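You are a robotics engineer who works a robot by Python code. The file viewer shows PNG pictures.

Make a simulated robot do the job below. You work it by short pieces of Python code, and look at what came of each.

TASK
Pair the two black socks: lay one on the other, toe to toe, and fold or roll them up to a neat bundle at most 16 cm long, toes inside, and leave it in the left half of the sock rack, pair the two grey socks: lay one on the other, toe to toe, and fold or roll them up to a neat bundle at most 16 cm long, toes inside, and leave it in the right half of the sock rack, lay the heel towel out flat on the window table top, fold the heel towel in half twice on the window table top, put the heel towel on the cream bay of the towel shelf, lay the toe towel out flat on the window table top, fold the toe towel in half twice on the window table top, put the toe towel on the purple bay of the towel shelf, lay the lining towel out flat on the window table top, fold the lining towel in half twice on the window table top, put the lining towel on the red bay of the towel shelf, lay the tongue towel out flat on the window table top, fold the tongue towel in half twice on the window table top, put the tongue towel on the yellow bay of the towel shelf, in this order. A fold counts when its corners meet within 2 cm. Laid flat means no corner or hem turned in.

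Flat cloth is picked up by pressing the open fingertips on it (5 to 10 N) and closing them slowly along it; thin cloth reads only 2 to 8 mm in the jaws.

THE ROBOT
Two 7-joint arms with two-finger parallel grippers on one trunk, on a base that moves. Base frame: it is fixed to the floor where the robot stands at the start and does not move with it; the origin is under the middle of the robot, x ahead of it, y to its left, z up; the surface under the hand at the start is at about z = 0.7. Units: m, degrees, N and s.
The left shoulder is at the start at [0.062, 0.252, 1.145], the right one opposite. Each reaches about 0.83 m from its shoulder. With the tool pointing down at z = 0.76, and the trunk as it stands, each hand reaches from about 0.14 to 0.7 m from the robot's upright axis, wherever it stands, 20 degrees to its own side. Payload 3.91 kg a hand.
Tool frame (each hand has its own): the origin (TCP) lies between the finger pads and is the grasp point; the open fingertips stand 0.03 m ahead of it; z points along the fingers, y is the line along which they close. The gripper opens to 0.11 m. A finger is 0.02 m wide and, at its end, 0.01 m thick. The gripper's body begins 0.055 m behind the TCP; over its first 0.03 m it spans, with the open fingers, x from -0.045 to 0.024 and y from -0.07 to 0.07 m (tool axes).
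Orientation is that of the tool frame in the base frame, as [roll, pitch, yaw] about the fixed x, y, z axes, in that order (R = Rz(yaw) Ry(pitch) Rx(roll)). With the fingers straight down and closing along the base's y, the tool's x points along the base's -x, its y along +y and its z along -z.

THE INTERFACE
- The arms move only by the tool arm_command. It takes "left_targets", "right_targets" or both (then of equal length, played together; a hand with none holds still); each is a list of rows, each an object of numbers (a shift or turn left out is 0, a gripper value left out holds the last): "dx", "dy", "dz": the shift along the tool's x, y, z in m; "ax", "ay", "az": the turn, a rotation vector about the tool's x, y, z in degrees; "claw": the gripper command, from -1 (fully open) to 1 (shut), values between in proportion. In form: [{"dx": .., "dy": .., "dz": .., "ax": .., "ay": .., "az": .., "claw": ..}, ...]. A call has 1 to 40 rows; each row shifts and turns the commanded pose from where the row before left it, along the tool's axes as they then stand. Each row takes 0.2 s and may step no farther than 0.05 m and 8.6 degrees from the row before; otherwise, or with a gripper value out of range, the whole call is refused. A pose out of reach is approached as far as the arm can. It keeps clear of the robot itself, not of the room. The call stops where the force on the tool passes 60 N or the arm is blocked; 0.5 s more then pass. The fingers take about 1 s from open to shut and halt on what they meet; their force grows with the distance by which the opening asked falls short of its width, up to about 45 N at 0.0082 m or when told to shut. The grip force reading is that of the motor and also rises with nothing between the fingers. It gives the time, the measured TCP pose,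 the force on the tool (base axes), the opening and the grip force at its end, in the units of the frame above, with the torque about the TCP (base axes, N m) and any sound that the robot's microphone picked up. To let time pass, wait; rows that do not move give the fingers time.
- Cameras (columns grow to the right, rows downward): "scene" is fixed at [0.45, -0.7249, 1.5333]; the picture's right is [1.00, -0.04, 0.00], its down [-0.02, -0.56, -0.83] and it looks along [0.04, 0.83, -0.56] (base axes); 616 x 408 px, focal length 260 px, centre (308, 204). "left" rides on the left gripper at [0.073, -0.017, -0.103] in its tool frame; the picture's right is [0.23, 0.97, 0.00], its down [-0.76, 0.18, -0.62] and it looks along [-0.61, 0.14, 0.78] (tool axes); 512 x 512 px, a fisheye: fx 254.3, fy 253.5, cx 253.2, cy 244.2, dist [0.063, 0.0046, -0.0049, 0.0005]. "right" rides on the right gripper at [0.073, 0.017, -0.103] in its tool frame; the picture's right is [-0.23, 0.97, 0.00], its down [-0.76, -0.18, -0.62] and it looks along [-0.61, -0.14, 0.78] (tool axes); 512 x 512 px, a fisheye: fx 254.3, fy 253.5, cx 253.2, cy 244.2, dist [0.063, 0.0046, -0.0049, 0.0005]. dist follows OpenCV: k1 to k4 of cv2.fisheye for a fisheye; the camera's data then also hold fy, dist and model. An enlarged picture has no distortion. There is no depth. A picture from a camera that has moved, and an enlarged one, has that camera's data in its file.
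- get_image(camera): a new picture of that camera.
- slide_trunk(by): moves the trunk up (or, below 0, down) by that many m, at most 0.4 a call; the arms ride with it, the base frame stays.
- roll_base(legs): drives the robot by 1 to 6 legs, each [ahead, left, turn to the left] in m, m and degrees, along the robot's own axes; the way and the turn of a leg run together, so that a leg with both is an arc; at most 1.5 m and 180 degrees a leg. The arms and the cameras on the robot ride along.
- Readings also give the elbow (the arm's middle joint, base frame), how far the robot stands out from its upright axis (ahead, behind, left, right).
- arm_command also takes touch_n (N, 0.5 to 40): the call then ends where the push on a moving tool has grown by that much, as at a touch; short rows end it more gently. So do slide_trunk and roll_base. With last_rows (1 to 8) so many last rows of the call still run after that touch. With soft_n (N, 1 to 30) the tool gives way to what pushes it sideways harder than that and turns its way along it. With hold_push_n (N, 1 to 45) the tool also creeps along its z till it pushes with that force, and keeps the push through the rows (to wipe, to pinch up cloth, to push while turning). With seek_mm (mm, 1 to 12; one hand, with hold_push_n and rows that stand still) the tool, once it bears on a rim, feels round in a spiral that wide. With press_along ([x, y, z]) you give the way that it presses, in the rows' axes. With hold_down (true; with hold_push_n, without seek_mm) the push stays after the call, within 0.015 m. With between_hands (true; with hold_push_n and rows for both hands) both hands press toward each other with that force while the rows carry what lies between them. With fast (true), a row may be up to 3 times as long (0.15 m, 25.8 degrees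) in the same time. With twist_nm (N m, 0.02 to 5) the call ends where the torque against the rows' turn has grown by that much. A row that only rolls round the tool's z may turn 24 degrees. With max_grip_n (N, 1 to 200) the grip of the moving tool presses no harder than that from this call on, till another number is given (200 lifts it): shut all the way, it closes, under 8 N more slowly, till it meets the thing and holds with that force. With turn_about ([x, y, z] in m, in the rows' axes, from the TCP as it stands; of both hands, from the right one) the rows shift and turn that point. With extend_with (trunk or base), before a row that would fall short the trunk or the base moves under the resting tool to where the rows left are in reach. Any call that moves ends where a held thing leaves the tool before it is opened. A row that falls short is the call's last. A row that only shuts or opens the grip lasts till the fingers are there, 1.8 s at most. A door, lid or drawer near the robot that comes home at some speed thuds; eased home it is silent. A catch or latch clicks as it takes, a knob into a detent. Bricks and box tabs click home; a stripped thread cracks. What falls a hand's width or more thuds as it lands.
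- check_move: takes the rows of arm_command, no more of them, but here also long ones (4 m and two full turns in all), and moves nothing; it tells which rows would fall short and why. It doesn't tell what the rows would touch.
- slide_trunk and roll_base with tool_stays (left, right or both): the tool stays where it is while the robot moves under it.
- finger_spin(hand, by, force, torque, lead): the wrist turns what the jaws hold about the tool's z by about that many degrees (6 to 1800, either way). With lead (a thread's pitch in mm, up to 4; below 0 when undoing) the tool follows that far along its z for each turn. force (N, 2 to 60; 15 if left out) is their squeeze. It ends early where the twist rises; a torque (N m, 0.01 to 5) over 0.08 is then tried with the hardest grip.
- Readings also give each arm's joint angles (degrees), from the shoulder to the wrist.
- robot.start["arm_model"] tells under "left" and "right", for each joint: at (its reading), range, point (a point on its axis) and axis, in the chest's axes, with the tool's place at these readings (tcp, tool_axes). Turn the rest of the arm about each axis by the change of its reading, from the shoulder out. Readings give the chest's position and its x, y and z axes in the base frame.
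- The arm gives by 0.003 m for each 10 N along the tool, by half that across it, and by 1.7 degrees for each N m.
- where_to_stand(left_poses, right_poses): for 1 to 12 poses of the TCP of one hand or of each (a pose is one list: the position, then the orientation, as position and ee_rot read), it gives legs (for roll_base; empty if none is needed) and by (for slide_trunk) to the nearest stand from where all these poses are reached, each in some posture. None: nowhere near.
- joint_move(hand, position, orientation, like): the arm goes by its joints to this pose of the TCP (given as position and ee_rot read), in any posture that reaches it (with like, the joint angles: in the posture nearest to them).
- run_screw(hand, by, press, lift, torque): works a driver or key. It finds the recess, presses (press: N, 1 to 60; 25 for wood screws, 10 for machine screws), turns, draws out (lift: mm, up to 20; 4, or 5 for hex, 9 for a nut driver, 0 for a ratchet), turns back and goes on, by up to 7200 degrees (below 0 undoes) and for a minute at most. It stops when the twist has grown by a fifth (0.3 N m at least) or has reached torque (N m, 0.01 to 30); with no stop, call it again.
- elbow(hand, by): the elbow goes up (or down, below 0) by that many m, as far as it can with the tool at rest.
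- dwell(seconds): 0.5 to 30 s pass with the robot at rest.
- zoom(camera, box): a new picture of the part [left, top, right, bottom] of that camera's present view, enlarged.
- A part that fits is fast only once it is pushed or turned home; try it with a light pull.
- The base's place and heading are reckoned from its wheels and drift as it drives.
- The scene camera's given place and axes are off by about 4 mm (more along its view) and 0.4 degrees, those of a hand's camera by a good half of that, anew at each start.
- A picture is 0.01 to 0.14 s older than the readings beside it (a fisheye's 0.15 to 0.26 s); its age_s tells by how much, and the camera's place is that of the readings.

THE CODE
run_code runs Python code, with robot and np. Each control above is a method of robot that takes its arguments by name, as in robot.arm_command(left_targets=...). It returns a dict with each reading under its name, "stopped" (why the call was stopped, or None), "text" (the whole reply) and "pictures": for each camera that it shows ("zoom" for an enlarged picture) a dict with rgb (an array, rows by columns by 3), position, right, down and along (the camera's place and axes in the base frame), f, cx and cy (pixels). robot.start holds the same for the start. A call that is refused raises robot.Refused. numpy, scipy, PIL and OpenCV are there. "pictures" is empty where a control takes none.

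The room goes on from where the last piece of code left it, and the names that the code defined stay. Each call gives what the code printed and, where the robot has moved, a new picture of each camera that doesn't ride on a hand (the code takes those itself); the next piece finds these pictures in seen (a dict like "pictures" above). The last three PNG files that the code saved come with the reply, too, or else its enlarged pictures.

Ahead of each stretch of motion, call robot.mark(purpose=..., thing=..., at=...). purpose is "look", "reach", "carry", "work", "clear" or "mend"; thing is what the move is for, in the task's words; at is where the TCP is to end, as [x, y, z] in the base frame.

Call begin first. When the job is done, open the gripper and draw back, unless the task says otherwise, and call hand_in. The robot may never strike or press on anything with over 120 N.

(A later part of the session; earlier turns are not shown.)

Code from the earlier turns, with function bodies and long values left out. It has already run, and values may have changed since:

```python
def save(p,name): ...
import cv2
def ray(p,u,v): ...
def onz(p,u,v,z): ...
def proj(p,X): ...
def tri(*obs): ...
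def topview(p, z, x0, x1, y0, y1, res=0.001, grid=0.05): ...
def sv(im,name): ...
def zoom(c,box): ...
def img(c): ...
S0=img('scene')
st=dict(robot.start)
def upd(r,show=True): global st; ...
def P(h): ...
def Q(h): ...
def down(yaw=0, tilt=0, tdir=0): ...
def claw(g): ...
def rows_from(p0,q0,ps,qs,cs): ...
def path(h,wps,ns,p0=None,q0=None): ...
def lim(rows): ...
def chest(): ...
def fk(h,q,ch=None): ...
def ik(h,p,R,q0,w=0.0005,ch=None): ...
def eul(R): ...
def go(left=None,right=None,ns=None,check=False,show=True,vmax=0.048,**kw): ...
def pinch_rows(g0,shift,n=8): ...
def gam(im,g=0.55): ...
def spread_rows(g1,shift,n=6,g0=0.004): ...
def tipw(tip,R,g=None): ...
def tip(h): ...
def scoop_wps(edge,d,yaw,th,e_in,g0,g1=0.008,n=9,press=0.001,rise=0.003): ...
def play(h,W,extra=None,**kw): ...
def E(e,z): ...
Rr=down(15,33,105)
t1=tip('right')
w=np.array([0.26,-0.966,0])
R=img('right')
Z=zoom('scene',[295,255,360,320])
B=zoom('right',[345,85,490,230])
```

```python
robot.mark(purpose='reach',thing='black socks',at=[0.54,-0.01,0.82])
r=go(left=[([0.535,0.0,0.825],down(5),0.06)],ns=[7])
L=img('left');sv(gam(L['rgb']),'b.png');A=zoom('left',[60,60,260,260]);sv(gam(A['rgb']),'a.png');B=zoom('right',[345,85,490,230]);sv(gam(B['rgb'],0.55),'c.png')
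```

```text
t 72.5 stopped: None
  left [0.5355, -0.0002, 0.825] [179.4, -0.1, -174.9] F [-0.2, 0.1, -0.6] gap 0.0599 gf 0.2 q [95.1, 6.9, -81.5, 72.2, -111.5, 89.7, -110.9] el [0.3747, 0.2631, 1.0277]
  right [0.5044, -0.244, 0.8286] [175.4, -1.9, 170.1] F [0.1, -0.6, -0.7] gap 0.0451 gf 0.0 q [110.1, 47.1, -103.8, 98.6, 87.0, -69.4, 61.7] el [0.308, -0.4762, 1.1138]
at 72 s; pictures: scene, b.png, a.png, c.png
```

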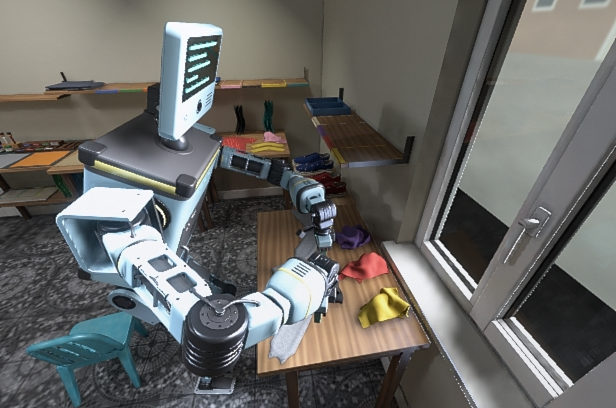

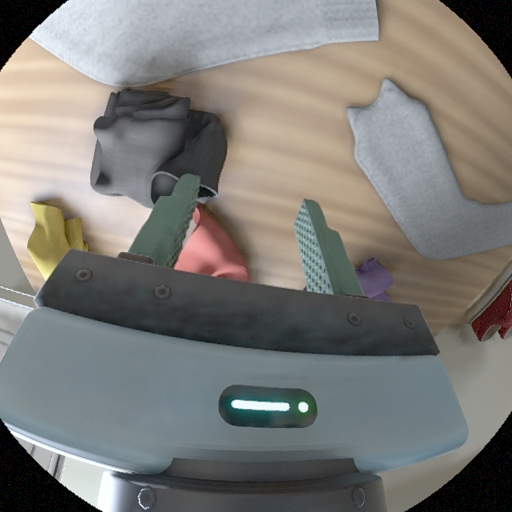

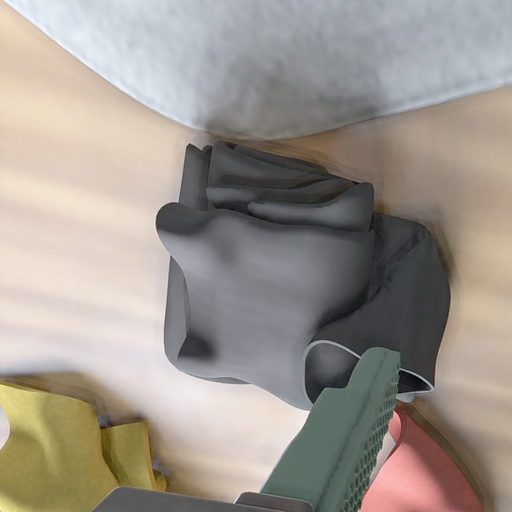

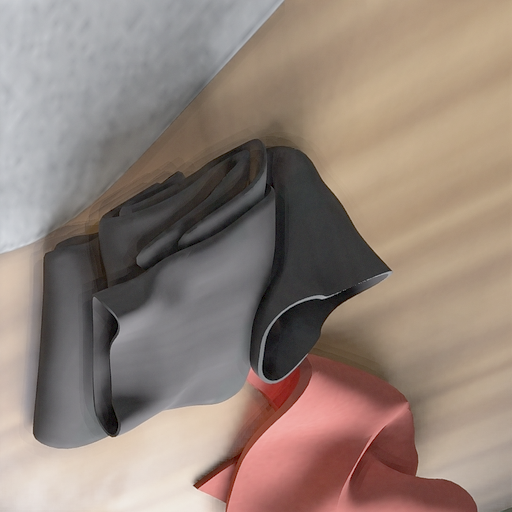

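```python
print('low cuff corner',tri((A,435,390),(B,391,271)))
print('low cuff loop far',tri((A,306,352),(B,264,345)),tri((A,310,410),(B,270,381)))
print('top cuff near corner',tri((A,160,208),(B,94,296)))
print('top cuff far corner',tri((A,183,370),(B,113,435)))
print('fold near corner',tri((A,371,184),(B,262,141)))
print('heel near',tri((A,189,145),(B,46,254)))
print('hump near',tri((A,213,144),(B,101,217)))
print('low fold',tri((A,428,224),(B,303,151)))
print(onz(A,165,352,0.71),onz(B,36,440,0.71))
```

```text
low cuff corner (array([ 0.5599, -0.0198,  0.7503]), [0.0008, 0.0008])
low cuff loop far (array([ 0.5593, -0.0728,  0.7593]), [0.0051, 0.0051]) (array([ 0.581 , -0.0683,  0.7602]), [0.0017, 0.0017])
top cuff near corner (array([ 0.5235, -0.1271,  0.7448]), [0.0006, 0.0006])
top cuff far corner (array([ 0.5877, -0.1249,  0.7474]), [0.0028, 0.0028])
fold near corner (array([ 0.497 , -0.0606,  0.7339]), [0.0024, 0.0024])
heel near (array([ 0.5087, -0.1309,  0.7156]), [0.0021, 0.0021])
hump near (array([ 0.5011, -0.1151,  0.7302]), [0.0005, 0.0005])
low fold (array([ 0.5068, -0.0392,  0.7265]), [0.0046, 0.0046])
[ 0.60184795 -0.15187954  0.71      ] [ 0.60619036 -0.14600968  0.71      ]
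at 72 s; pictures: none, as the robot has not moved
```

```python
robot.mark(purpose='mend',thing='black socks',at=[0.563,-0.034,0.768])
WL=[tipw([0.562,-0.03,0.778],down(-45),0.055),tipw([0.563,-0.033,0.737],down(-48))]
WR=[([0.42,-0.31,0.84],down(-15)),([0.38,-0.34,0.84],down(-20))]
go(left=WL,right=WR,ns=[6,3],check=True)
r=go(left=WL,right=WR,ns=[6,3])
r=upd(robot.arm_command(left_targets=[dict(claw=claw(g)) for g in(0.044,0.033,0.022,0.011)]+[dict(claw=1.0)]))
A=zoom('left',[90,80,340,280]);sv(gam(A['rgb']),'b.png');Z=zoom('scene',[295,250,360,315]);sv(gam(Z['rgb']),'a.png')
```

```text
[7, 3] every row is in reach
t 74.9 stopped: None
  left [0.5637, -0.0331, 0.7676] [-179.7, 0.3, 132.0] F [0.3, -0.4, -0.1] gap 0.055 gf 0.0 q [95.5, -4.2, -90.6, 49.5, -106.1, 77.3, -172.6] el [0.3712, 0.1949, 1.0311]
  right [0.3775, -0.339, 0.8403] [180.0, 0.4, 160.1] F [-0.2, 0.3, -0.2] gap 0.0451 gf 0.0 q [111.9, 72.7, -108.3, 125.6, 75.4, -72.8, 75.3] el [0.1884, -0.5603, 1.1259]
t 77.2 stopped: None
  left [0.5634, -0.0335, 0.7678] [-179.8, 0.4, 131.9] F [0.0, 0.4, 0.4] gap 0.0 gf 34.8 q [95.5, -4.1, -90.5, 49.6, -106.2, 77.3, -172.5] el [0.3712, 0.1949, 1.0311]
  right [0.3776, -0.3392, 0.8402] [-179.9, 0.3, 160.1] F [0.6, -0.9, 0.4] gap 0.0451 gf 0.1 q [111.9, 72.6, -108.3, 125.5, 75.5, -72.8, 75.2] el [0.1884, -0.5603, 1.1259]
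at 77 s; pictures: scene, b.png, a.png
```

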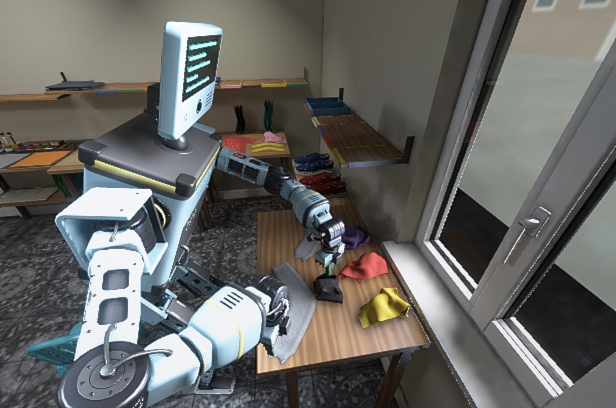

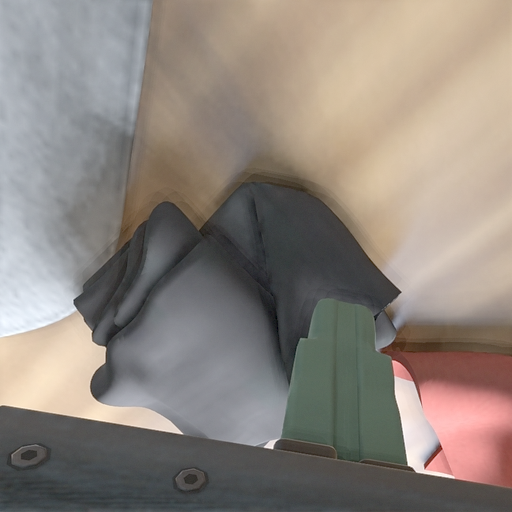

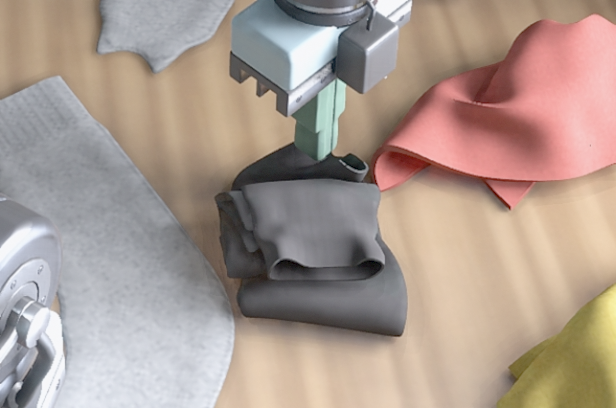

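```python
sv(gam(topview(A,0.72,0.47,0.64,-0.16,0.03,res=0.0003)),'b.png');sv(gam(topview(Z,0.72,0.47,0.64,-0.16,0.03,res=0.0003)),'a.png')
print(tri((A,400,292),(Z,352,153)))
Z2=zoom('scene',[315,268,345,292]);sv(gam(Z2['rgb']),'c.png')
```

```text
(array([ 0.5843, -0.0152,  0.6998]), [0.0061, 0.0061])
at 77 s; pictures: b.png, a.png, c.png
```

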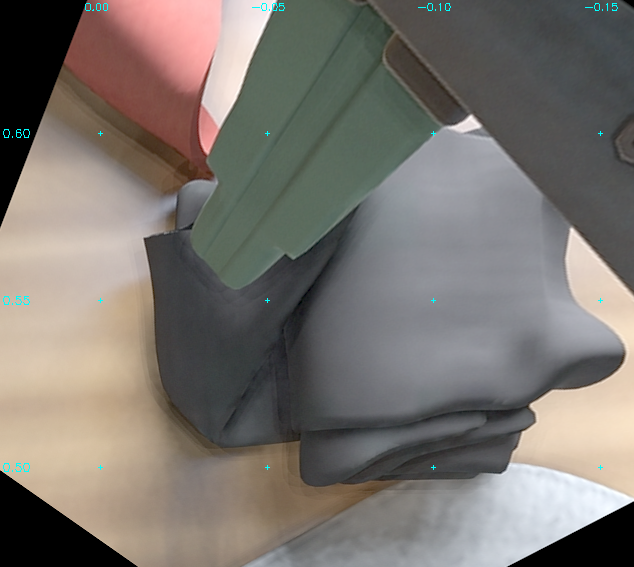

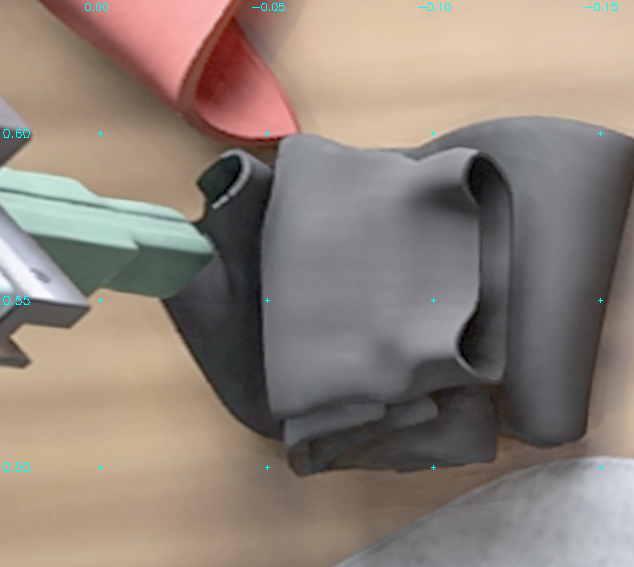

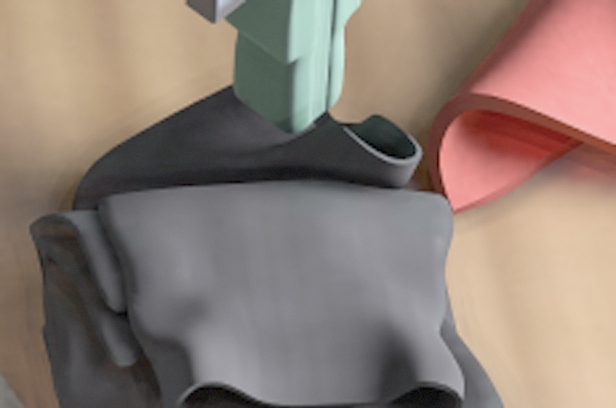

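```python
r=go(left=[tipw([0.562,-0.026,0.738],down(-35),0.046),tipw([0.562,-0.026,0.738],down(-30)),tipw([0.562,-0.026,0.712],down(-30))],ns=[2,2,3],show=False)
r=upd(robot.arm_command(left_targets=[dict(dz=0.003),{},{}]+pinch_rows(0.046,0.0,n=6),hold_push_n=7))
A=zoom('left',[90,80,340,280]);sv(gam(A['rgb']),'b.png');Z=zoom('scene',[305,258,355,305]);sv(gam(Z['rgb']),'a.png')
```

```text
t 82.4 stopped: None
  left [0.5596, -0.0258, 0.7341] [-179.9, 0.3, 149.8] F [-1.1, 0.9, 8.8] gap 0.0039 gf 39.3 q [92.2, -4.8, -91.0, 46.1, -108.1, 74.3, -156.7] el [0.3631, 0.1928, 1.0138]
  right [0.3774, -0.3381, 0.8415] [-179.9, 0.4, 160.1] F [-0.7, 0.1, -0.1] gap 0.0451 gf 0.0 q [111.9, 72.7, -108.3, 125.6, 75.5, -72.8, 75.2] el [0.1884, -0.5603, 1.1259]
at 83 s; pictures: scene, b.png, a.png
```

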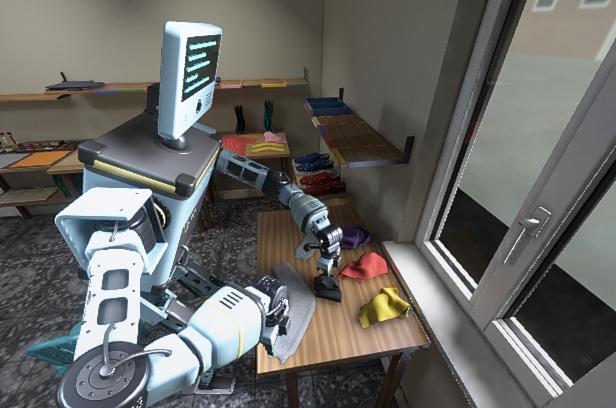

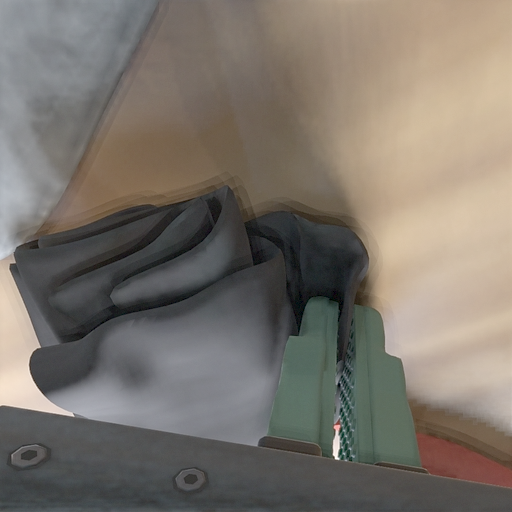

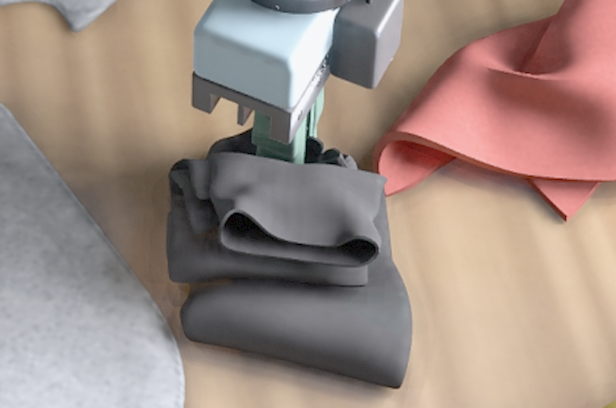

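```python
WL=[tipw([0.553,-0.03,0.745],down(-32)),tipw([0.548,-0.062,0.768],down(-34,8,90)),tipw([0.548,-0.102,0.757],down(-34,15,90))]
go(left=WL,ns=[3,3,3],check=True)
r=go(left=WL,ns=[3,3,3])
A=zoom('left',[90,80,380,280]);sv(gam(A['rgb']),'b.png');Z=zoom('scene',[305,258,355,305]);sv(gam(Z['rgb']),'a.png');R=img('right');sv(gam(R['rgb']),'c.png')
```

```text
[3, 3, 3] left hand would fall short: row 7, 8, 9 (row 7: the arm would meet the robot's body; short by 0.005 m and 1.0 degrees; no clear posture reaches the last pose from here; it does with the base 0.1 m ahead and 0.0 to the left; it does with the tool turned by [-17.0, -24.0, -6.0] degrees about the base axes; with extend_with the robot looks for a place from which the rows are in reach)
t 84.4 stopped: None
  left [0.549, -0.0742, 0.7922] [171.8, -5.6, 146.6] F [0.4, 0.0, 0.4] gap 0.0043 gf 39.4 q [98.3, -17.9, -93.5, 35.4, -107.0, 85.9, -158.1] el [0.3532, 0.1182, 1.0499]
  right [0.3779, -0.3378, 0.8414] [-179.9, 0.4, 160.2] F [-0.3, 0.0, 0.5] gap 0.0451 gf 0.0 q [111.9, 72.7, -108.3, 125.6, 75.5, -72.8, 75.2] el [0.1884, -0.5603, 1.1259]
at 85 s; pictures: scene, b.png, a.png, c.png
```

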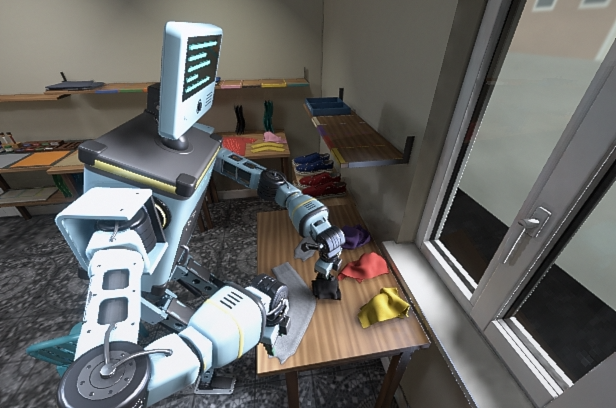

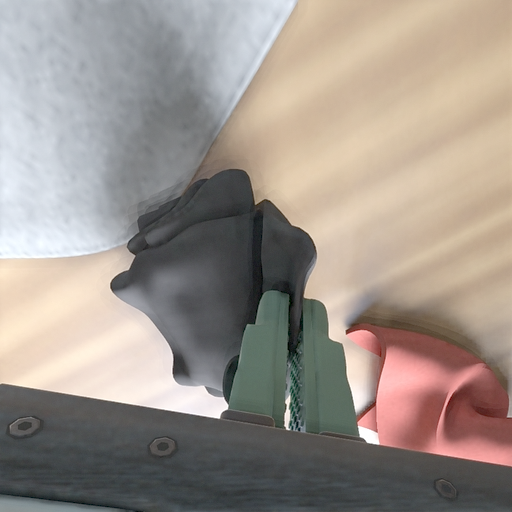

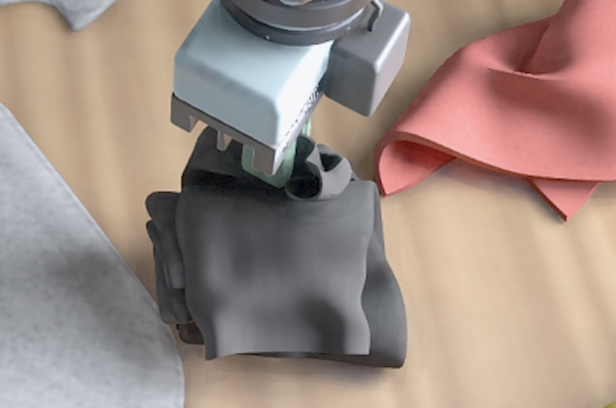

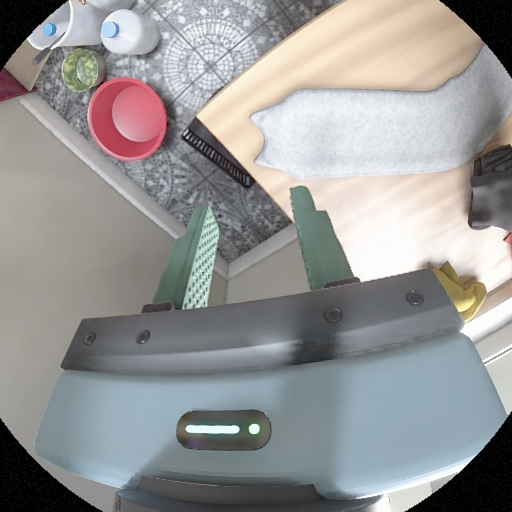

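```python
_go=go
def go(left=None,right=None,ns=None,check=False,show=True,vmax=0.048,force=False,**kw):
    ns=list(ns)
    for it in range(80):
        a={}
        if left: a['left_targets']=path('left',left,ns)
        if right: a['right_targets']=path('right',right,ns)
        bad=None
        for rows in a.values():
            for i,r_ in enumerate(rows):
                d,an=lim([r_])
                if d>vmax or an>8.3: bad=int(np.searchsorted(np.cumsum(ns),i+1))
        if bad is None: break
        ns[bad]+=1
    t=robot.check_move(**a)['text']
    if check: print(ns,t); return
    if 'every row is in reach' not in t and not force: raise RuntimeError(t)
    return upd(robot.arm_command(**a,**kw),show)
r=go(left=[tipw([0.547,-0.092,0.766],down(-25,5,-70)),tipw([0.545,-0.113,0.758],down(-20,10,-70))],ns=[3,2])
A=zoom('left',[90,80,380,280]);sv(gam(A['rgb']),'b.png');Z=zoom('scene',[305,262,355,309]);sv(gam(Z['rgb']),'a.png');B=zoom('right',[440,120,512,250]);sv(gam(B['rgb']),'c.png')
```

```text
t 86.1 stopped: None
  left [0.5425, -0.1094, 0.7894] [-172.4, 6.5, 160.2] F [1.1, 1.1, -0.1] gap 0.0043 gf 39.5 q [94.9, -8.0, -87.9, 53.3, -108.4, 71.7, -138.3] el [0.3665, 0.1759, 1.0286]
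  right [0.3779, -0.3381, 0.8413] [-179.9, 0.4, 160.1] F [0.1, -0.8, -0.9] gap 0.0451 gf 0.1 q [111.9, 72.7, -108.3, 125.6, 75.5, -72.8, 75.2] el [0.1884, -0.5603, 1.1259]
at 86 s; pictures: scene, b.png, a.png, c.png
```

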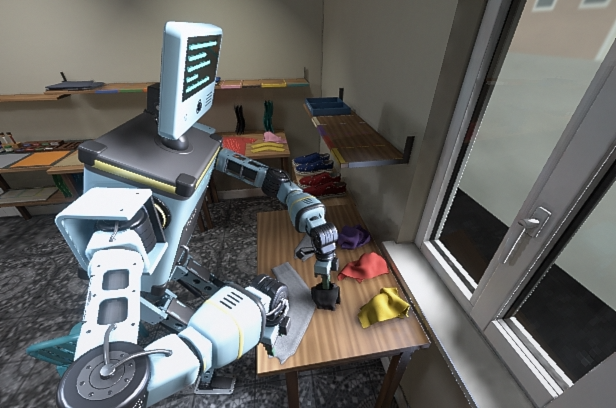

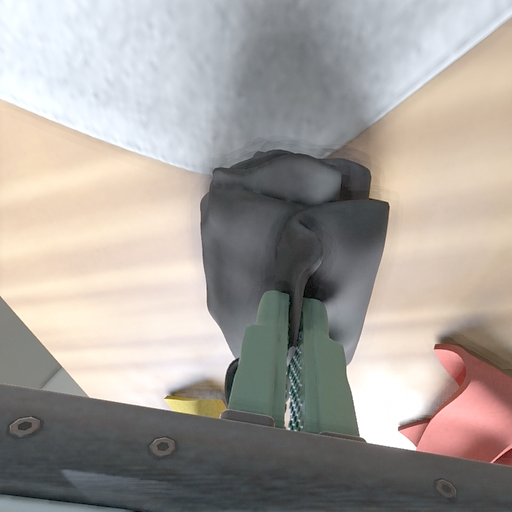

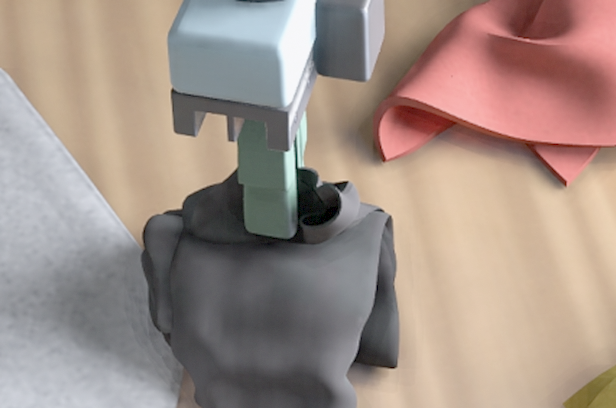

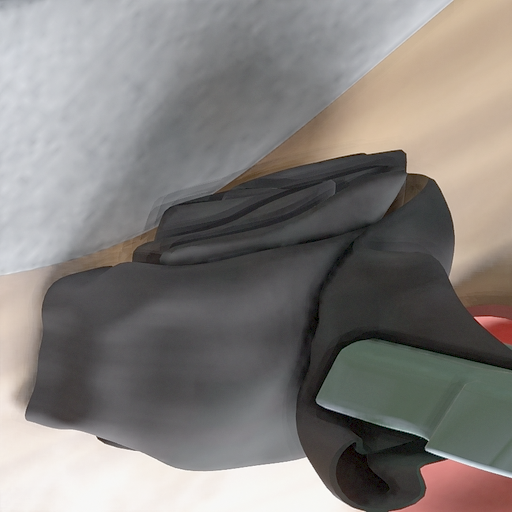

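```python
t1=tip('left');Rl=Q('left')
r=go(left=[tipw(t1+[0,-0.008,-0.012],Rl),tipw(t1+[0,-0.012,-0.014],Rl,0.025),tipw(t1+[0,-0.012,0.02],Rl),tipw([0.535,-0.085,0.81],down(30,10,-60),0.11)],ns=[2,3,3,7])
L=img('left');sv(gam(L['rgb']),'b.png');Z=zoom('scene',[297,268,357,328]);sv(gam(Z['rgb']),'a.png');B=zoom('right',[420,120,512,250]);sv(gam(B['rgb']),'c.png')
```

```text
t 89.4 stopped: None
  left [0.5327, -0.0798, 0.8382] [-169.9, -0.1, -149.6] F [-0.6, 0.0, 0.4] gap 0.1102 gf 0.0 q [95.8, 0.3, -81.9, 69.7, -112.8, 80.1, -81.7] el [0.378, 0.2232, 1.0349]
  right [0.3779, -0.338, 0.8414] [-179.9, 0.4, 160.1] F [-0.4, 0.5, 0.0] gap 0.0451 gf 0.1 q [111.9, 72.7, -108.3, 125.6, 75.5, -72.9, 75.2] el [0.1884, -0.5603, 1.1259]
at 89 s; pictures: scene, b.png, a.png, c.png
```

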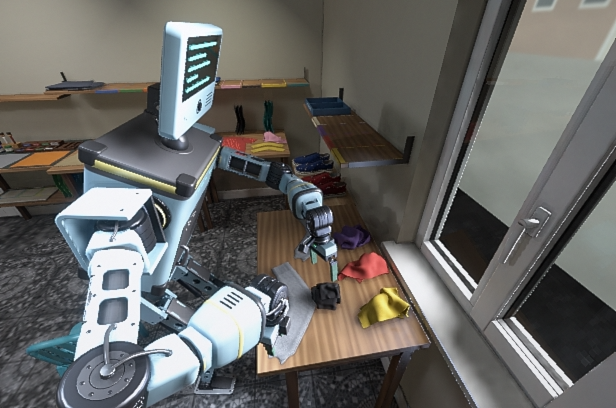

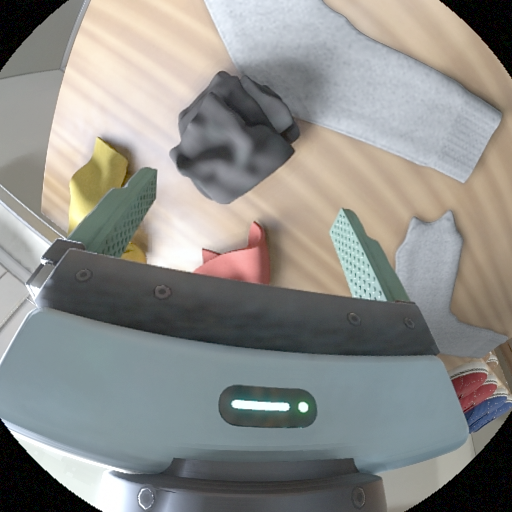

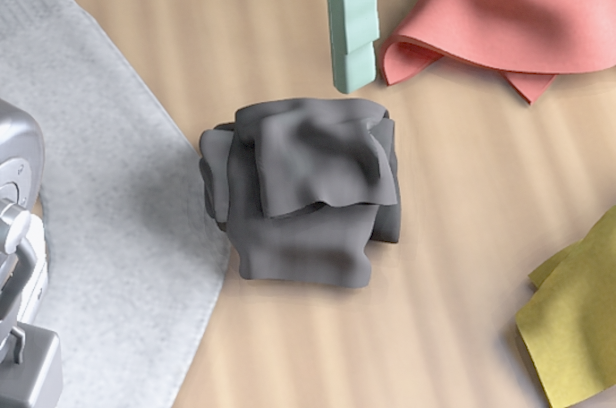

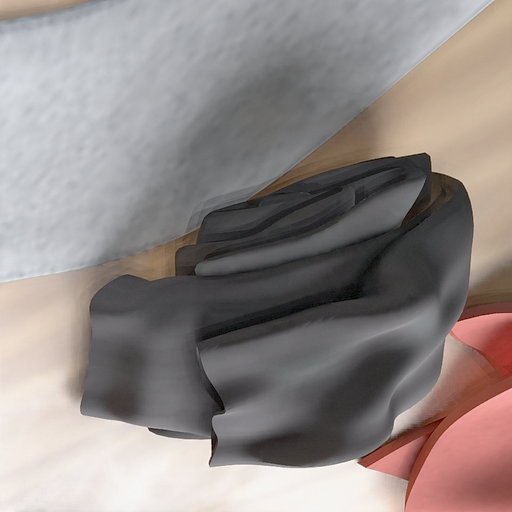

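```python
A=zoom('left',[150,50,320,220]);sv(gam(A['rgb']),'a.png')
sv(np.hstack([gam(topview(p,0.72,0.46,0.65,-0.22,-0.03,res=0.0004)) for p in(A,Z)]),'b.png')
print(tri((Z,240,278),(B,92,297)),tri((Z,368,286),(B,82,412)),tri((Z,263,217),(B,197,344)),tri((Z,395,204),(B,210,465)),tri((Z,204,132),(B,424,172)))
```

```text
(array([ 0.5066, -0.1715,  0.7132]), [0.0028, 0.0028]) (array([ 0.5735, -0.1749,  0.706 ]), [0.0024, 0.0024]) (array([ 0.5184, -0.16  ,  0.7469]), [0.0025, 0.0025]) (array([ 0.5876, -0.1541,  0.7457]), [0.0027, 0.0027]) (array([ 0.4905, -0.1033,  0.7446]), [0.0031, 0.0031])
at 89 s; pictures: a.png, b.png
```

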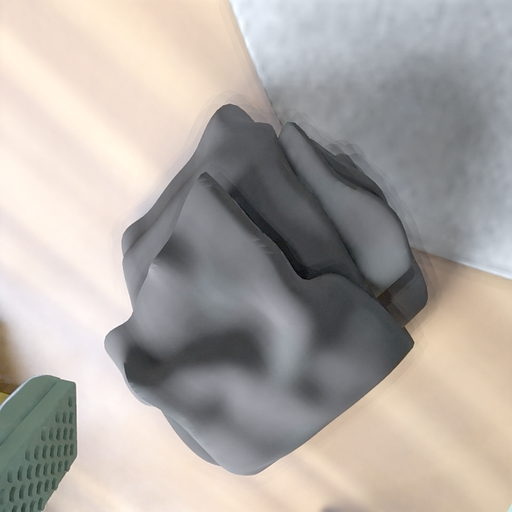

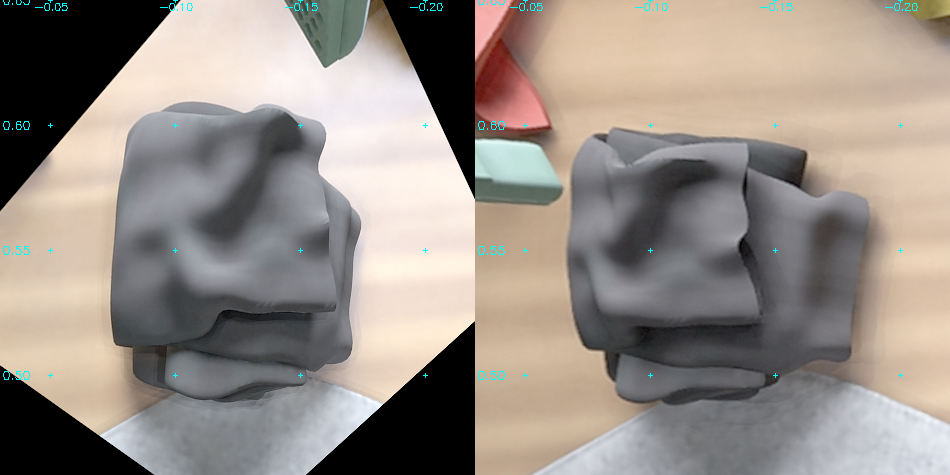

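```python
robot.mark(purpose='reach',thing='black socks bundle',at=[0.548,-0.124,0.733])
Rl=down(-2,3,-90)
r=go(left=[tipw([0.548,-0.122,0.775],Rl,0.11),tipw([0.548,-0.1245,0.7065],Rl)],ns=[5,5])
Z=zoom('scene',[297,268,357,328]);sv(gam(Z['rgb']),'a.png');L=img('left');sv(gam(L['rgb']),'b.png')
```

```text
Traceback (most recent call last):
  File "code58", line 4, in <module>
    r=go(left=[tipw([0.548,-0.122,0.775],Rl,0.11),tipw([0.548,-0.1245,0.7065],Rl)],ns=[5,5])
  File "code55", line 18, in go
    if 'every row is in reach' not in t and not force: raise RuntimeError(t)
                                                       ^^^^^^^^^^^^^^^^^^^^^
RuntimeError: left hand would fall short: row 6, 7, 8, 9, 10 (row 6: the arm would meet the robot's body; short by 0.009 m and 0.0 degrees; the last pose is in reach with the trunk moved by -0.15 m; with extend_with the robot looks for a place from which the rows are in reach)
at 89 s; pictures: scene
```

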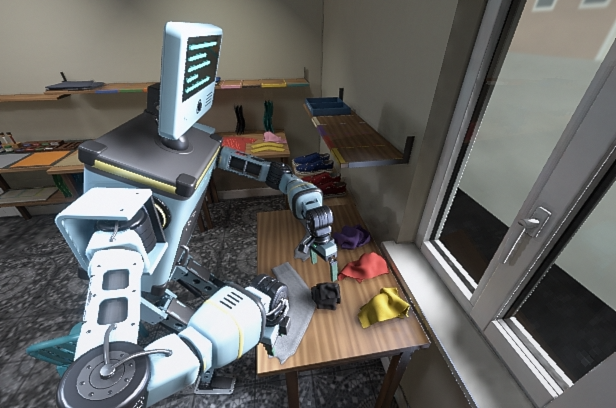

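```python
Rl=down(-2,18,-8)
r=go(left=[tipw([0.538,-0.1225,0.775],Rl,0.11),tipw([0.555,-0.1245,0.708],Rl)],ns=[5,5])
Z=zoom('scene',[297,268,357,328]);sv(gam(Z['rgb']),'a.png');L=img('left');sv(gam(L['rgb']),'b.png')
```

```text
t 91.8 stopped: None
  left [0.5458, -0.123, 0.7354] [-178.0, 17.6, 178.0] F [0.0, -0.5, -0.5] gap 0.1102 gf 0.1 q [91.5, -13.8, -97.8, 49.1, -124.0, 65.0, -109.3] el [0.3479, 0.1452, 1.0091]
  right [0.3779, -0.3382, 0.8412] [-179.9, 0.3, 160.1] F [0.9, 0.3, -0.7] gap 0.0451 gf 0.0 q [112.0, 72.7, -108.3, 125.6, 75.5, -72.9, 75.2] el [0.1884, -0.5603, 1.1259]
at 92 s; pictures: scene, a.png, b.png
```

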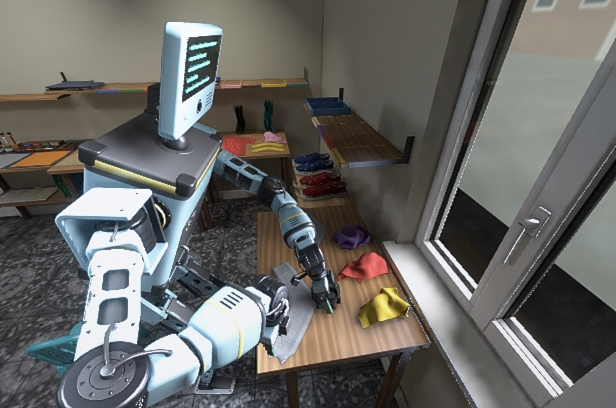

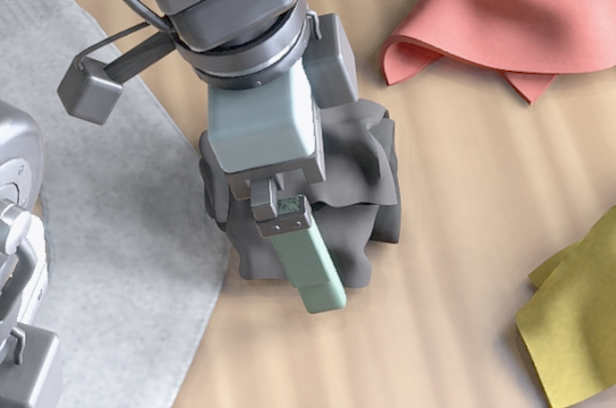

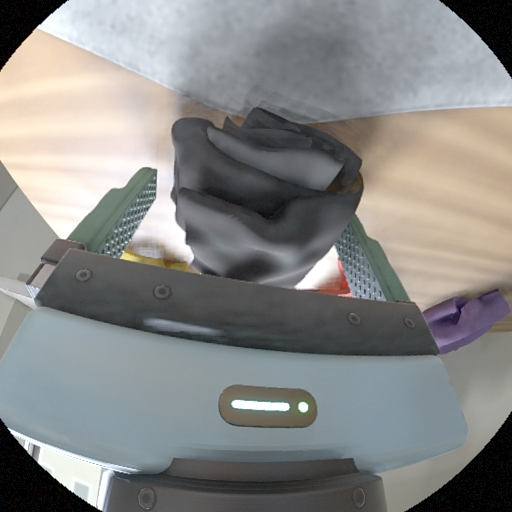

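```python
t1=tip('left')
r=go(left=[tipw(t1+[-0.002,0.002,-0.002],Rl,0.09),tipw(t1+[-0.003,0.004,-0.002],Rl,0.07),tipw(t1+[-0.003,0.004,-0.002],Rl,0.056),tipw(t1+[-0.003,0.004,-0.002],Rl,0.045)],ns=[1,1,1,1])
Z=zoom('scene',[297,268,357,328]);sv(gam(Z['rgb']),'a.png');L=img('left');sv(gam(L['rgb']),'b.png')
```

```text
t 98.1 stopped: None
  left [0.5434, -0.1182, 0.733] [-177.9, 18.2, 178.3] F [-0.6, 0.9, 0.8] gap 0.0452 gf 0.3 q [91.6, -12.5, -98.4, 51.7, -125.1, 65.2, -107.1] el [0.3484, 0.1508, 1.0072]
  right [0.3778, -0.3381, 0.8413] [-179.9, 0.4, 160.1] F [-0.5, 0.1, 0.1] gap 0.0451 gf 0.1 q [111.9, 72.7, -108.3, 125.6, 75.5, -72.9, 75.2] el [0.1884, -0.5603, 1.1259]
at 98 s; pictures: scene, a.png, b.png
```

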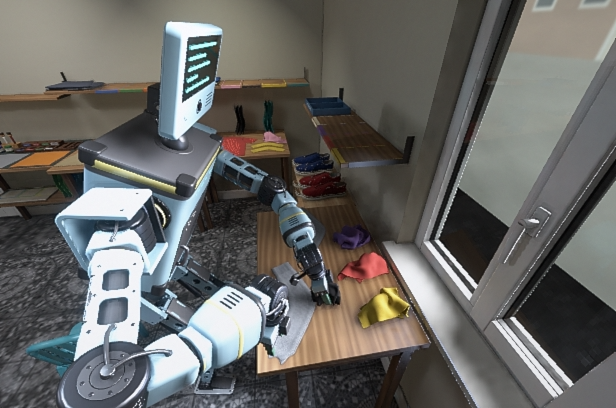

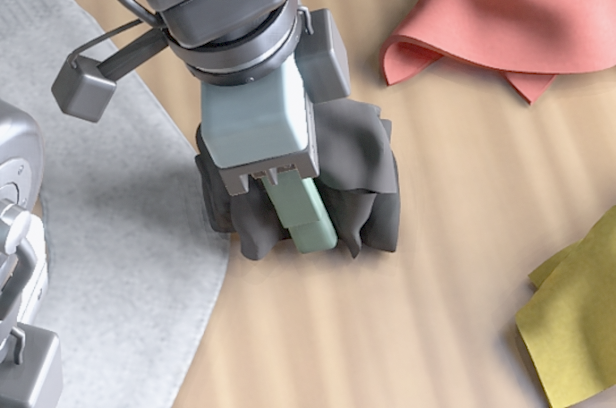

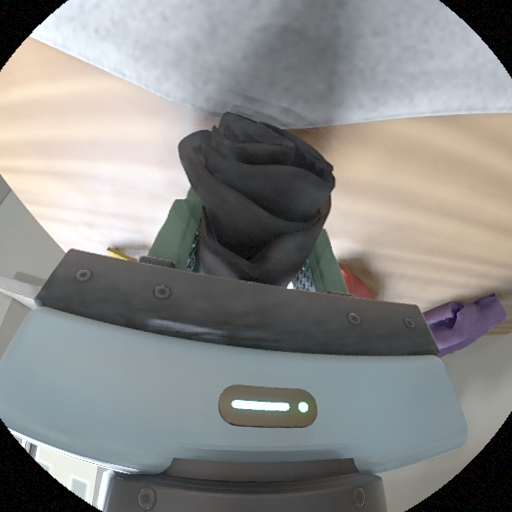

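```python
t1=tip('left')
robot.mark(purpose='carry',thing='black socks bundle',at=[0.63,1.0,1.17])
r=go(left=[tipw(t1,Rl,0.03),tipw(t1,Rl),tipw(t1+[-0.005,0.01,0.06],Rl)],ns=[1,1,4])
Z=zoom('scene',[297,255,362,320]);sv(gam(Z['rgb']),'a.png');L=img('left');sv(gam(L['rgb']),'b.png')
```

```text
t 99.9 stopped: None
  left [0.5368, -0.1092, 0.795] [-178.4, 18.1, 178.3] F [-0.1, 0.1, -0.4] gap 0.0298 gf 1.0 q [97.6, -7.3, -96.1, 64.9, -122.5, 72.8, -103.2] el [0.3692, 0.1779, 1.0423]
  right [0.3779, -0.3382, 0.8412] [-179.9, 0.3, 160.1] F [-0.5, -0.6, 0.3] gap 0.0451 gf 0.1 q [111.9, 72.7, -108.3, 125.6, 75.5, -72.9, 75.2] el [0.1884, -0.5603, 1.1259]
at 100 s; pictures: scene, a.png, b.png
```

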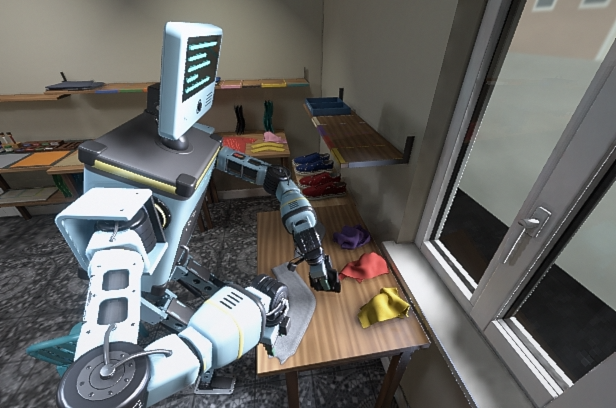

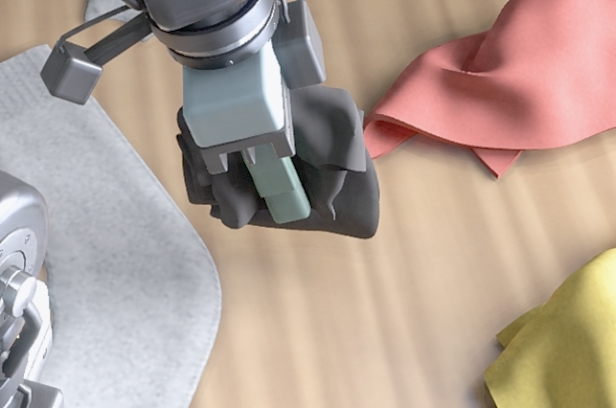

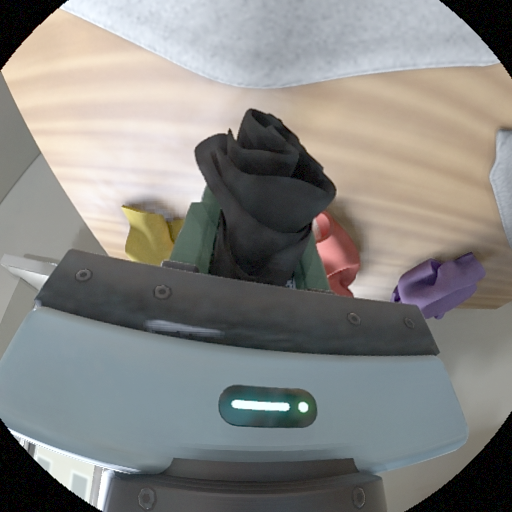

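```python
print('far table corner',onz(S0,289.5,153.5,0.70),'leg',onz(S0,289,215,0.0))
print('chair legs',onz(S0,133,388,0),onz(S0,143,336,0),onz(S0,77,404,0),'feet',onz(S0,234,390,0),onz(S0,197,392,0),onz(S0,240,336,0))
Rc=down(0,32,0)
r=go(left=[([0.50,-0.03,0.88],down(0,20,0),0.023),([0.44,0.17,1.10],down(0,28,0)),([0.47,0.28,1.26],Rc)],ns=[4,8,6])
L=img('left');sv(gam(L['rgb']),'b.png')
```

```text
far table corner [0.38819187 1.23566398 0.7       ] leg [0.35365514 1.35353277 0.        ]
chair legs [-0.42402654 -0.10868322  0.        ] [-0.50386408  0.16784695  0.        ] [-0.66437942 -0.16682039  0.        ] feet [ 0.09688402 -0.14071491  0.        ] [-0.08953813 -0.14128216  0.        ] [0.07903303 0.14199876 0.        ]
t 104.0 stopped: None
  left [0.4742, 0.2814, 1.262] [179.9, 31.6, -179.9] F [0.2, -0.6, 0.4] gap 0.0236 gf 2.9 q [143.3, 54.8, -72.1, 109.6, -87.6, 104.4, -125.2] el [0.2486, 0.504, 1.2552]
  right [0.3777, -0.3382, 0.8412] [-179.9, 0.4, 160.1] F [0.4, 0.0, 0.3] gap 0.0451 gf 0.1 q [111.9, 72.7, -108.3, 125.6, 75.5, -72.8, 75.2] el [0.1884, -0.5603, 1.1259]
at 104 s; pictures: scene, b.png
```

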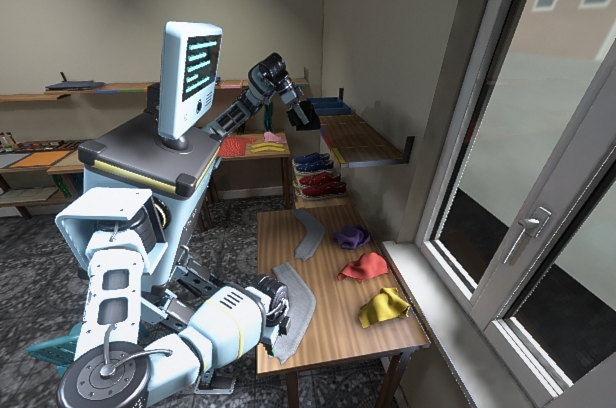

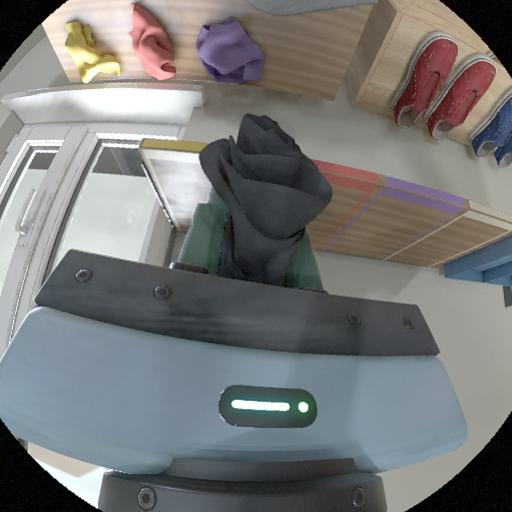

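```python
r=upd(robot.roll_base(legs=[[-0.022,0.63,6.8]]));print(st['robot x, y, heading'],st['chest position'])
L=img('left');sv(gam(L['rgb']),'b.png');R=img('right');sv(gam(R['rgb']),'c.png');sv(gam(zoom('scene',[260,40,380,130])['rgb']),'a.png')
```

```text
t 111.1 stopped: None
  left [0.3808, 0.9742, 1.2603] [180.0, 31.7, -173.0] F [-1.1, 0.2, 0.6] gap 0.0236 gf 3.6 q [143.2, 54.8, -72.1, 109.5, -87.6, 104.4, -125.3] el [0.1291, 1.1718, 1.2515]
  right [0.3584, 0.347, 0.8417] [-179.9, 0.3, 167.0] F [0.0, 0.3, 0.5] gap 0.0451 gf 0.1 q [111.9, 72.6, -108.3, 125.6, 75.5, -72.8, 75.2] el [0.1949, 0.1003, 1.1277]
[-0.0524, 0.6375, 6.9] [-0.0128, 0.6429, 1.1553]
at 111 s; pictures: scene, b.png, c.png, a.png
```

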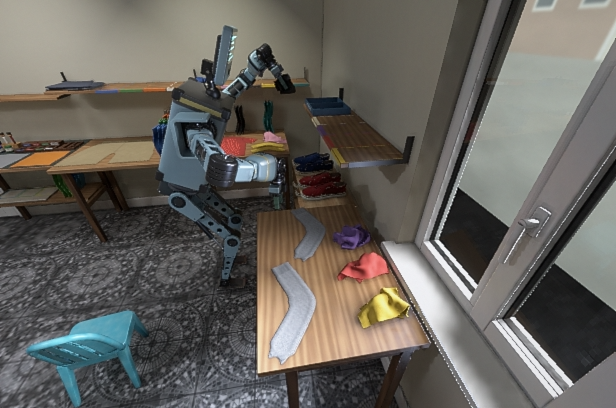

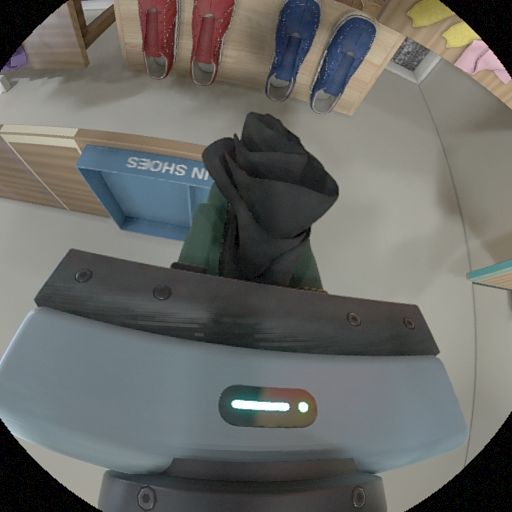

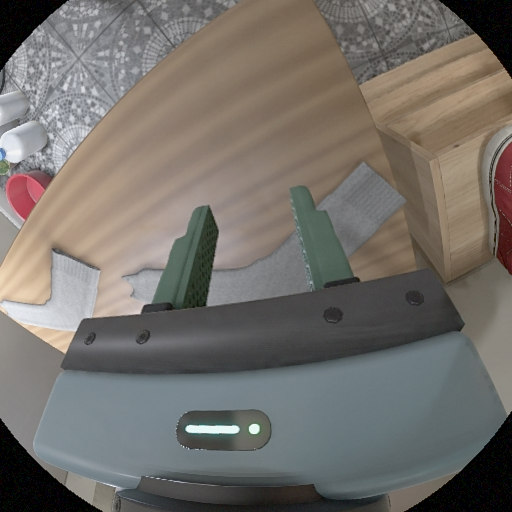

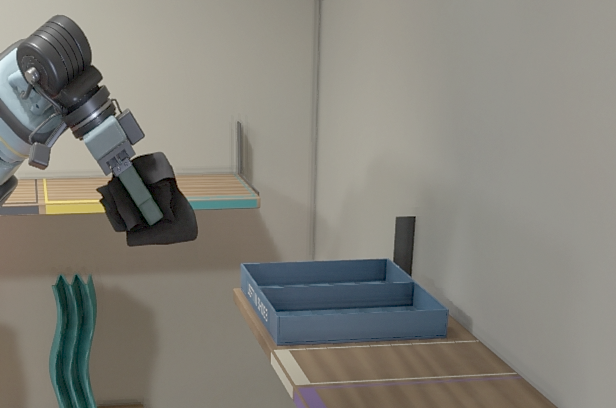

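```python
save(zoom('scene',[55,100,185,190]),'a.png');save(zoom('left',[0,0,150,130]),'b.png')
im=gam(topview(L,1.159,0.45,0.85,0.65,1.15,res=0.0006))
for X in([0.5458,0.765],[0.5117,1.0613],[0.7266,1.0887],[0.5284,0.907],[0.7436,0.9432]):
    cv2.circle(im,(int((1.15-X[1])/0.0006),int((0.85-X[0])/0.0006)),4,(255,0,0),1)
sv(im,'c.png')
```

```text
at 111 s; pictures: a.png, b.png, c.png
```

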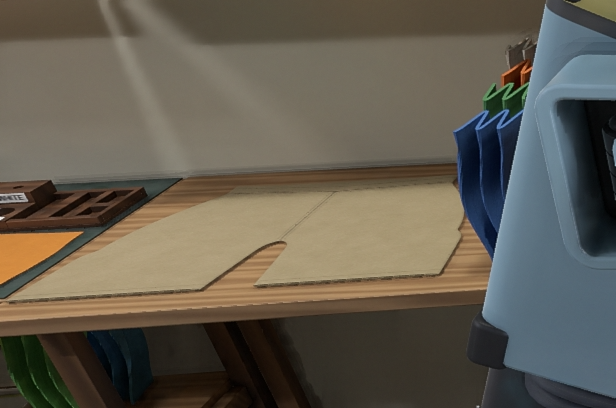

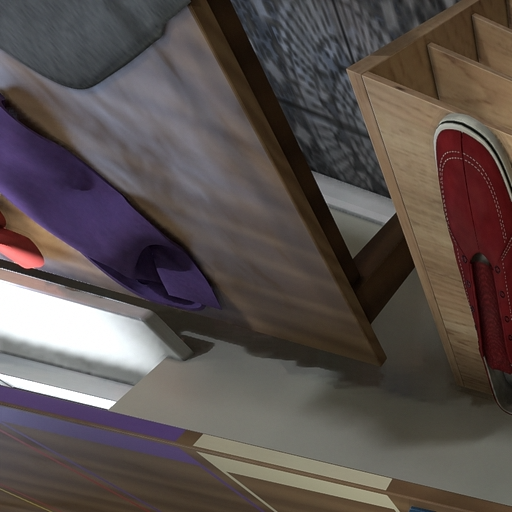

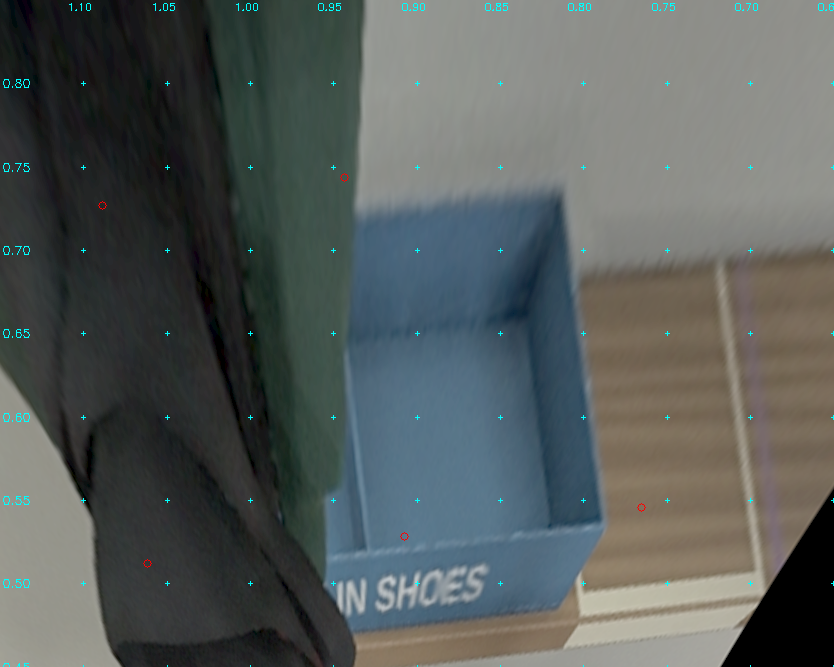

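```python
A=zoom('left',[60,120,230,260]);sv(gam(A['rgb'],0.7),'a.png');print(A['position'])
Zs=zoom('scene',[270,60,360,125]);sv(gam(Zs['rgb'],0.7),'b.png')
print(proj(Zs,tip('left')),proj(Zs,tip('left')-0.017*Q('left').apply([0,1,0])))
```

```text
[0.2669 0.9432 1.3088]
[130.50926053 174.58039629] [132.26606898 177.9086271 ]
at 111 s; pictures: a.png, b.png
```

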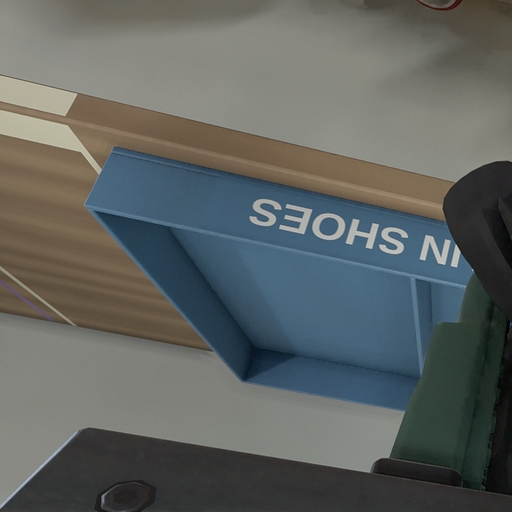

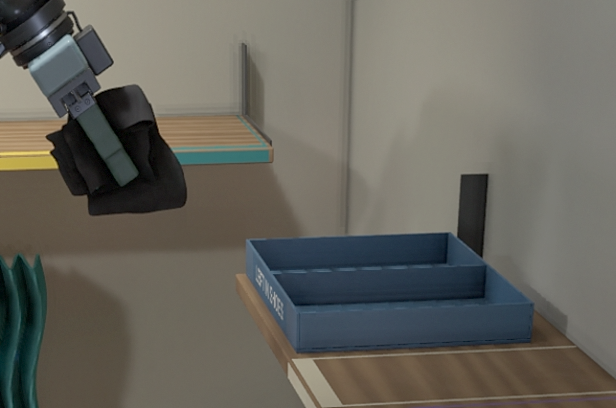

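```python
print('FR top',tri((A,85,207),(Zs,298,307)));print('BR top',tri((A,243,381),(Zs,533,303)));print('FR bot',tri((A,114,147),(Zs,298,353)));print('Fmid',tri((A,413,277),(Zs,271,272)))
```

```text
FR top (array([0.5461, 0.7816, 1.156 ]), [0.0021, 0.0021])
BR top (array([0.7641, 0.8077, 1.1515]), [0.0009, 0.0009])
FR bot (array([0.5473, 0.7796, 1.1175]), [0.0004, 0.0004])
Fmid (array([0.5298, 0.9293, 1.1537]), [0.0005, 0.0005])
at 111 s; pictures: none, as the robot has not moved
```

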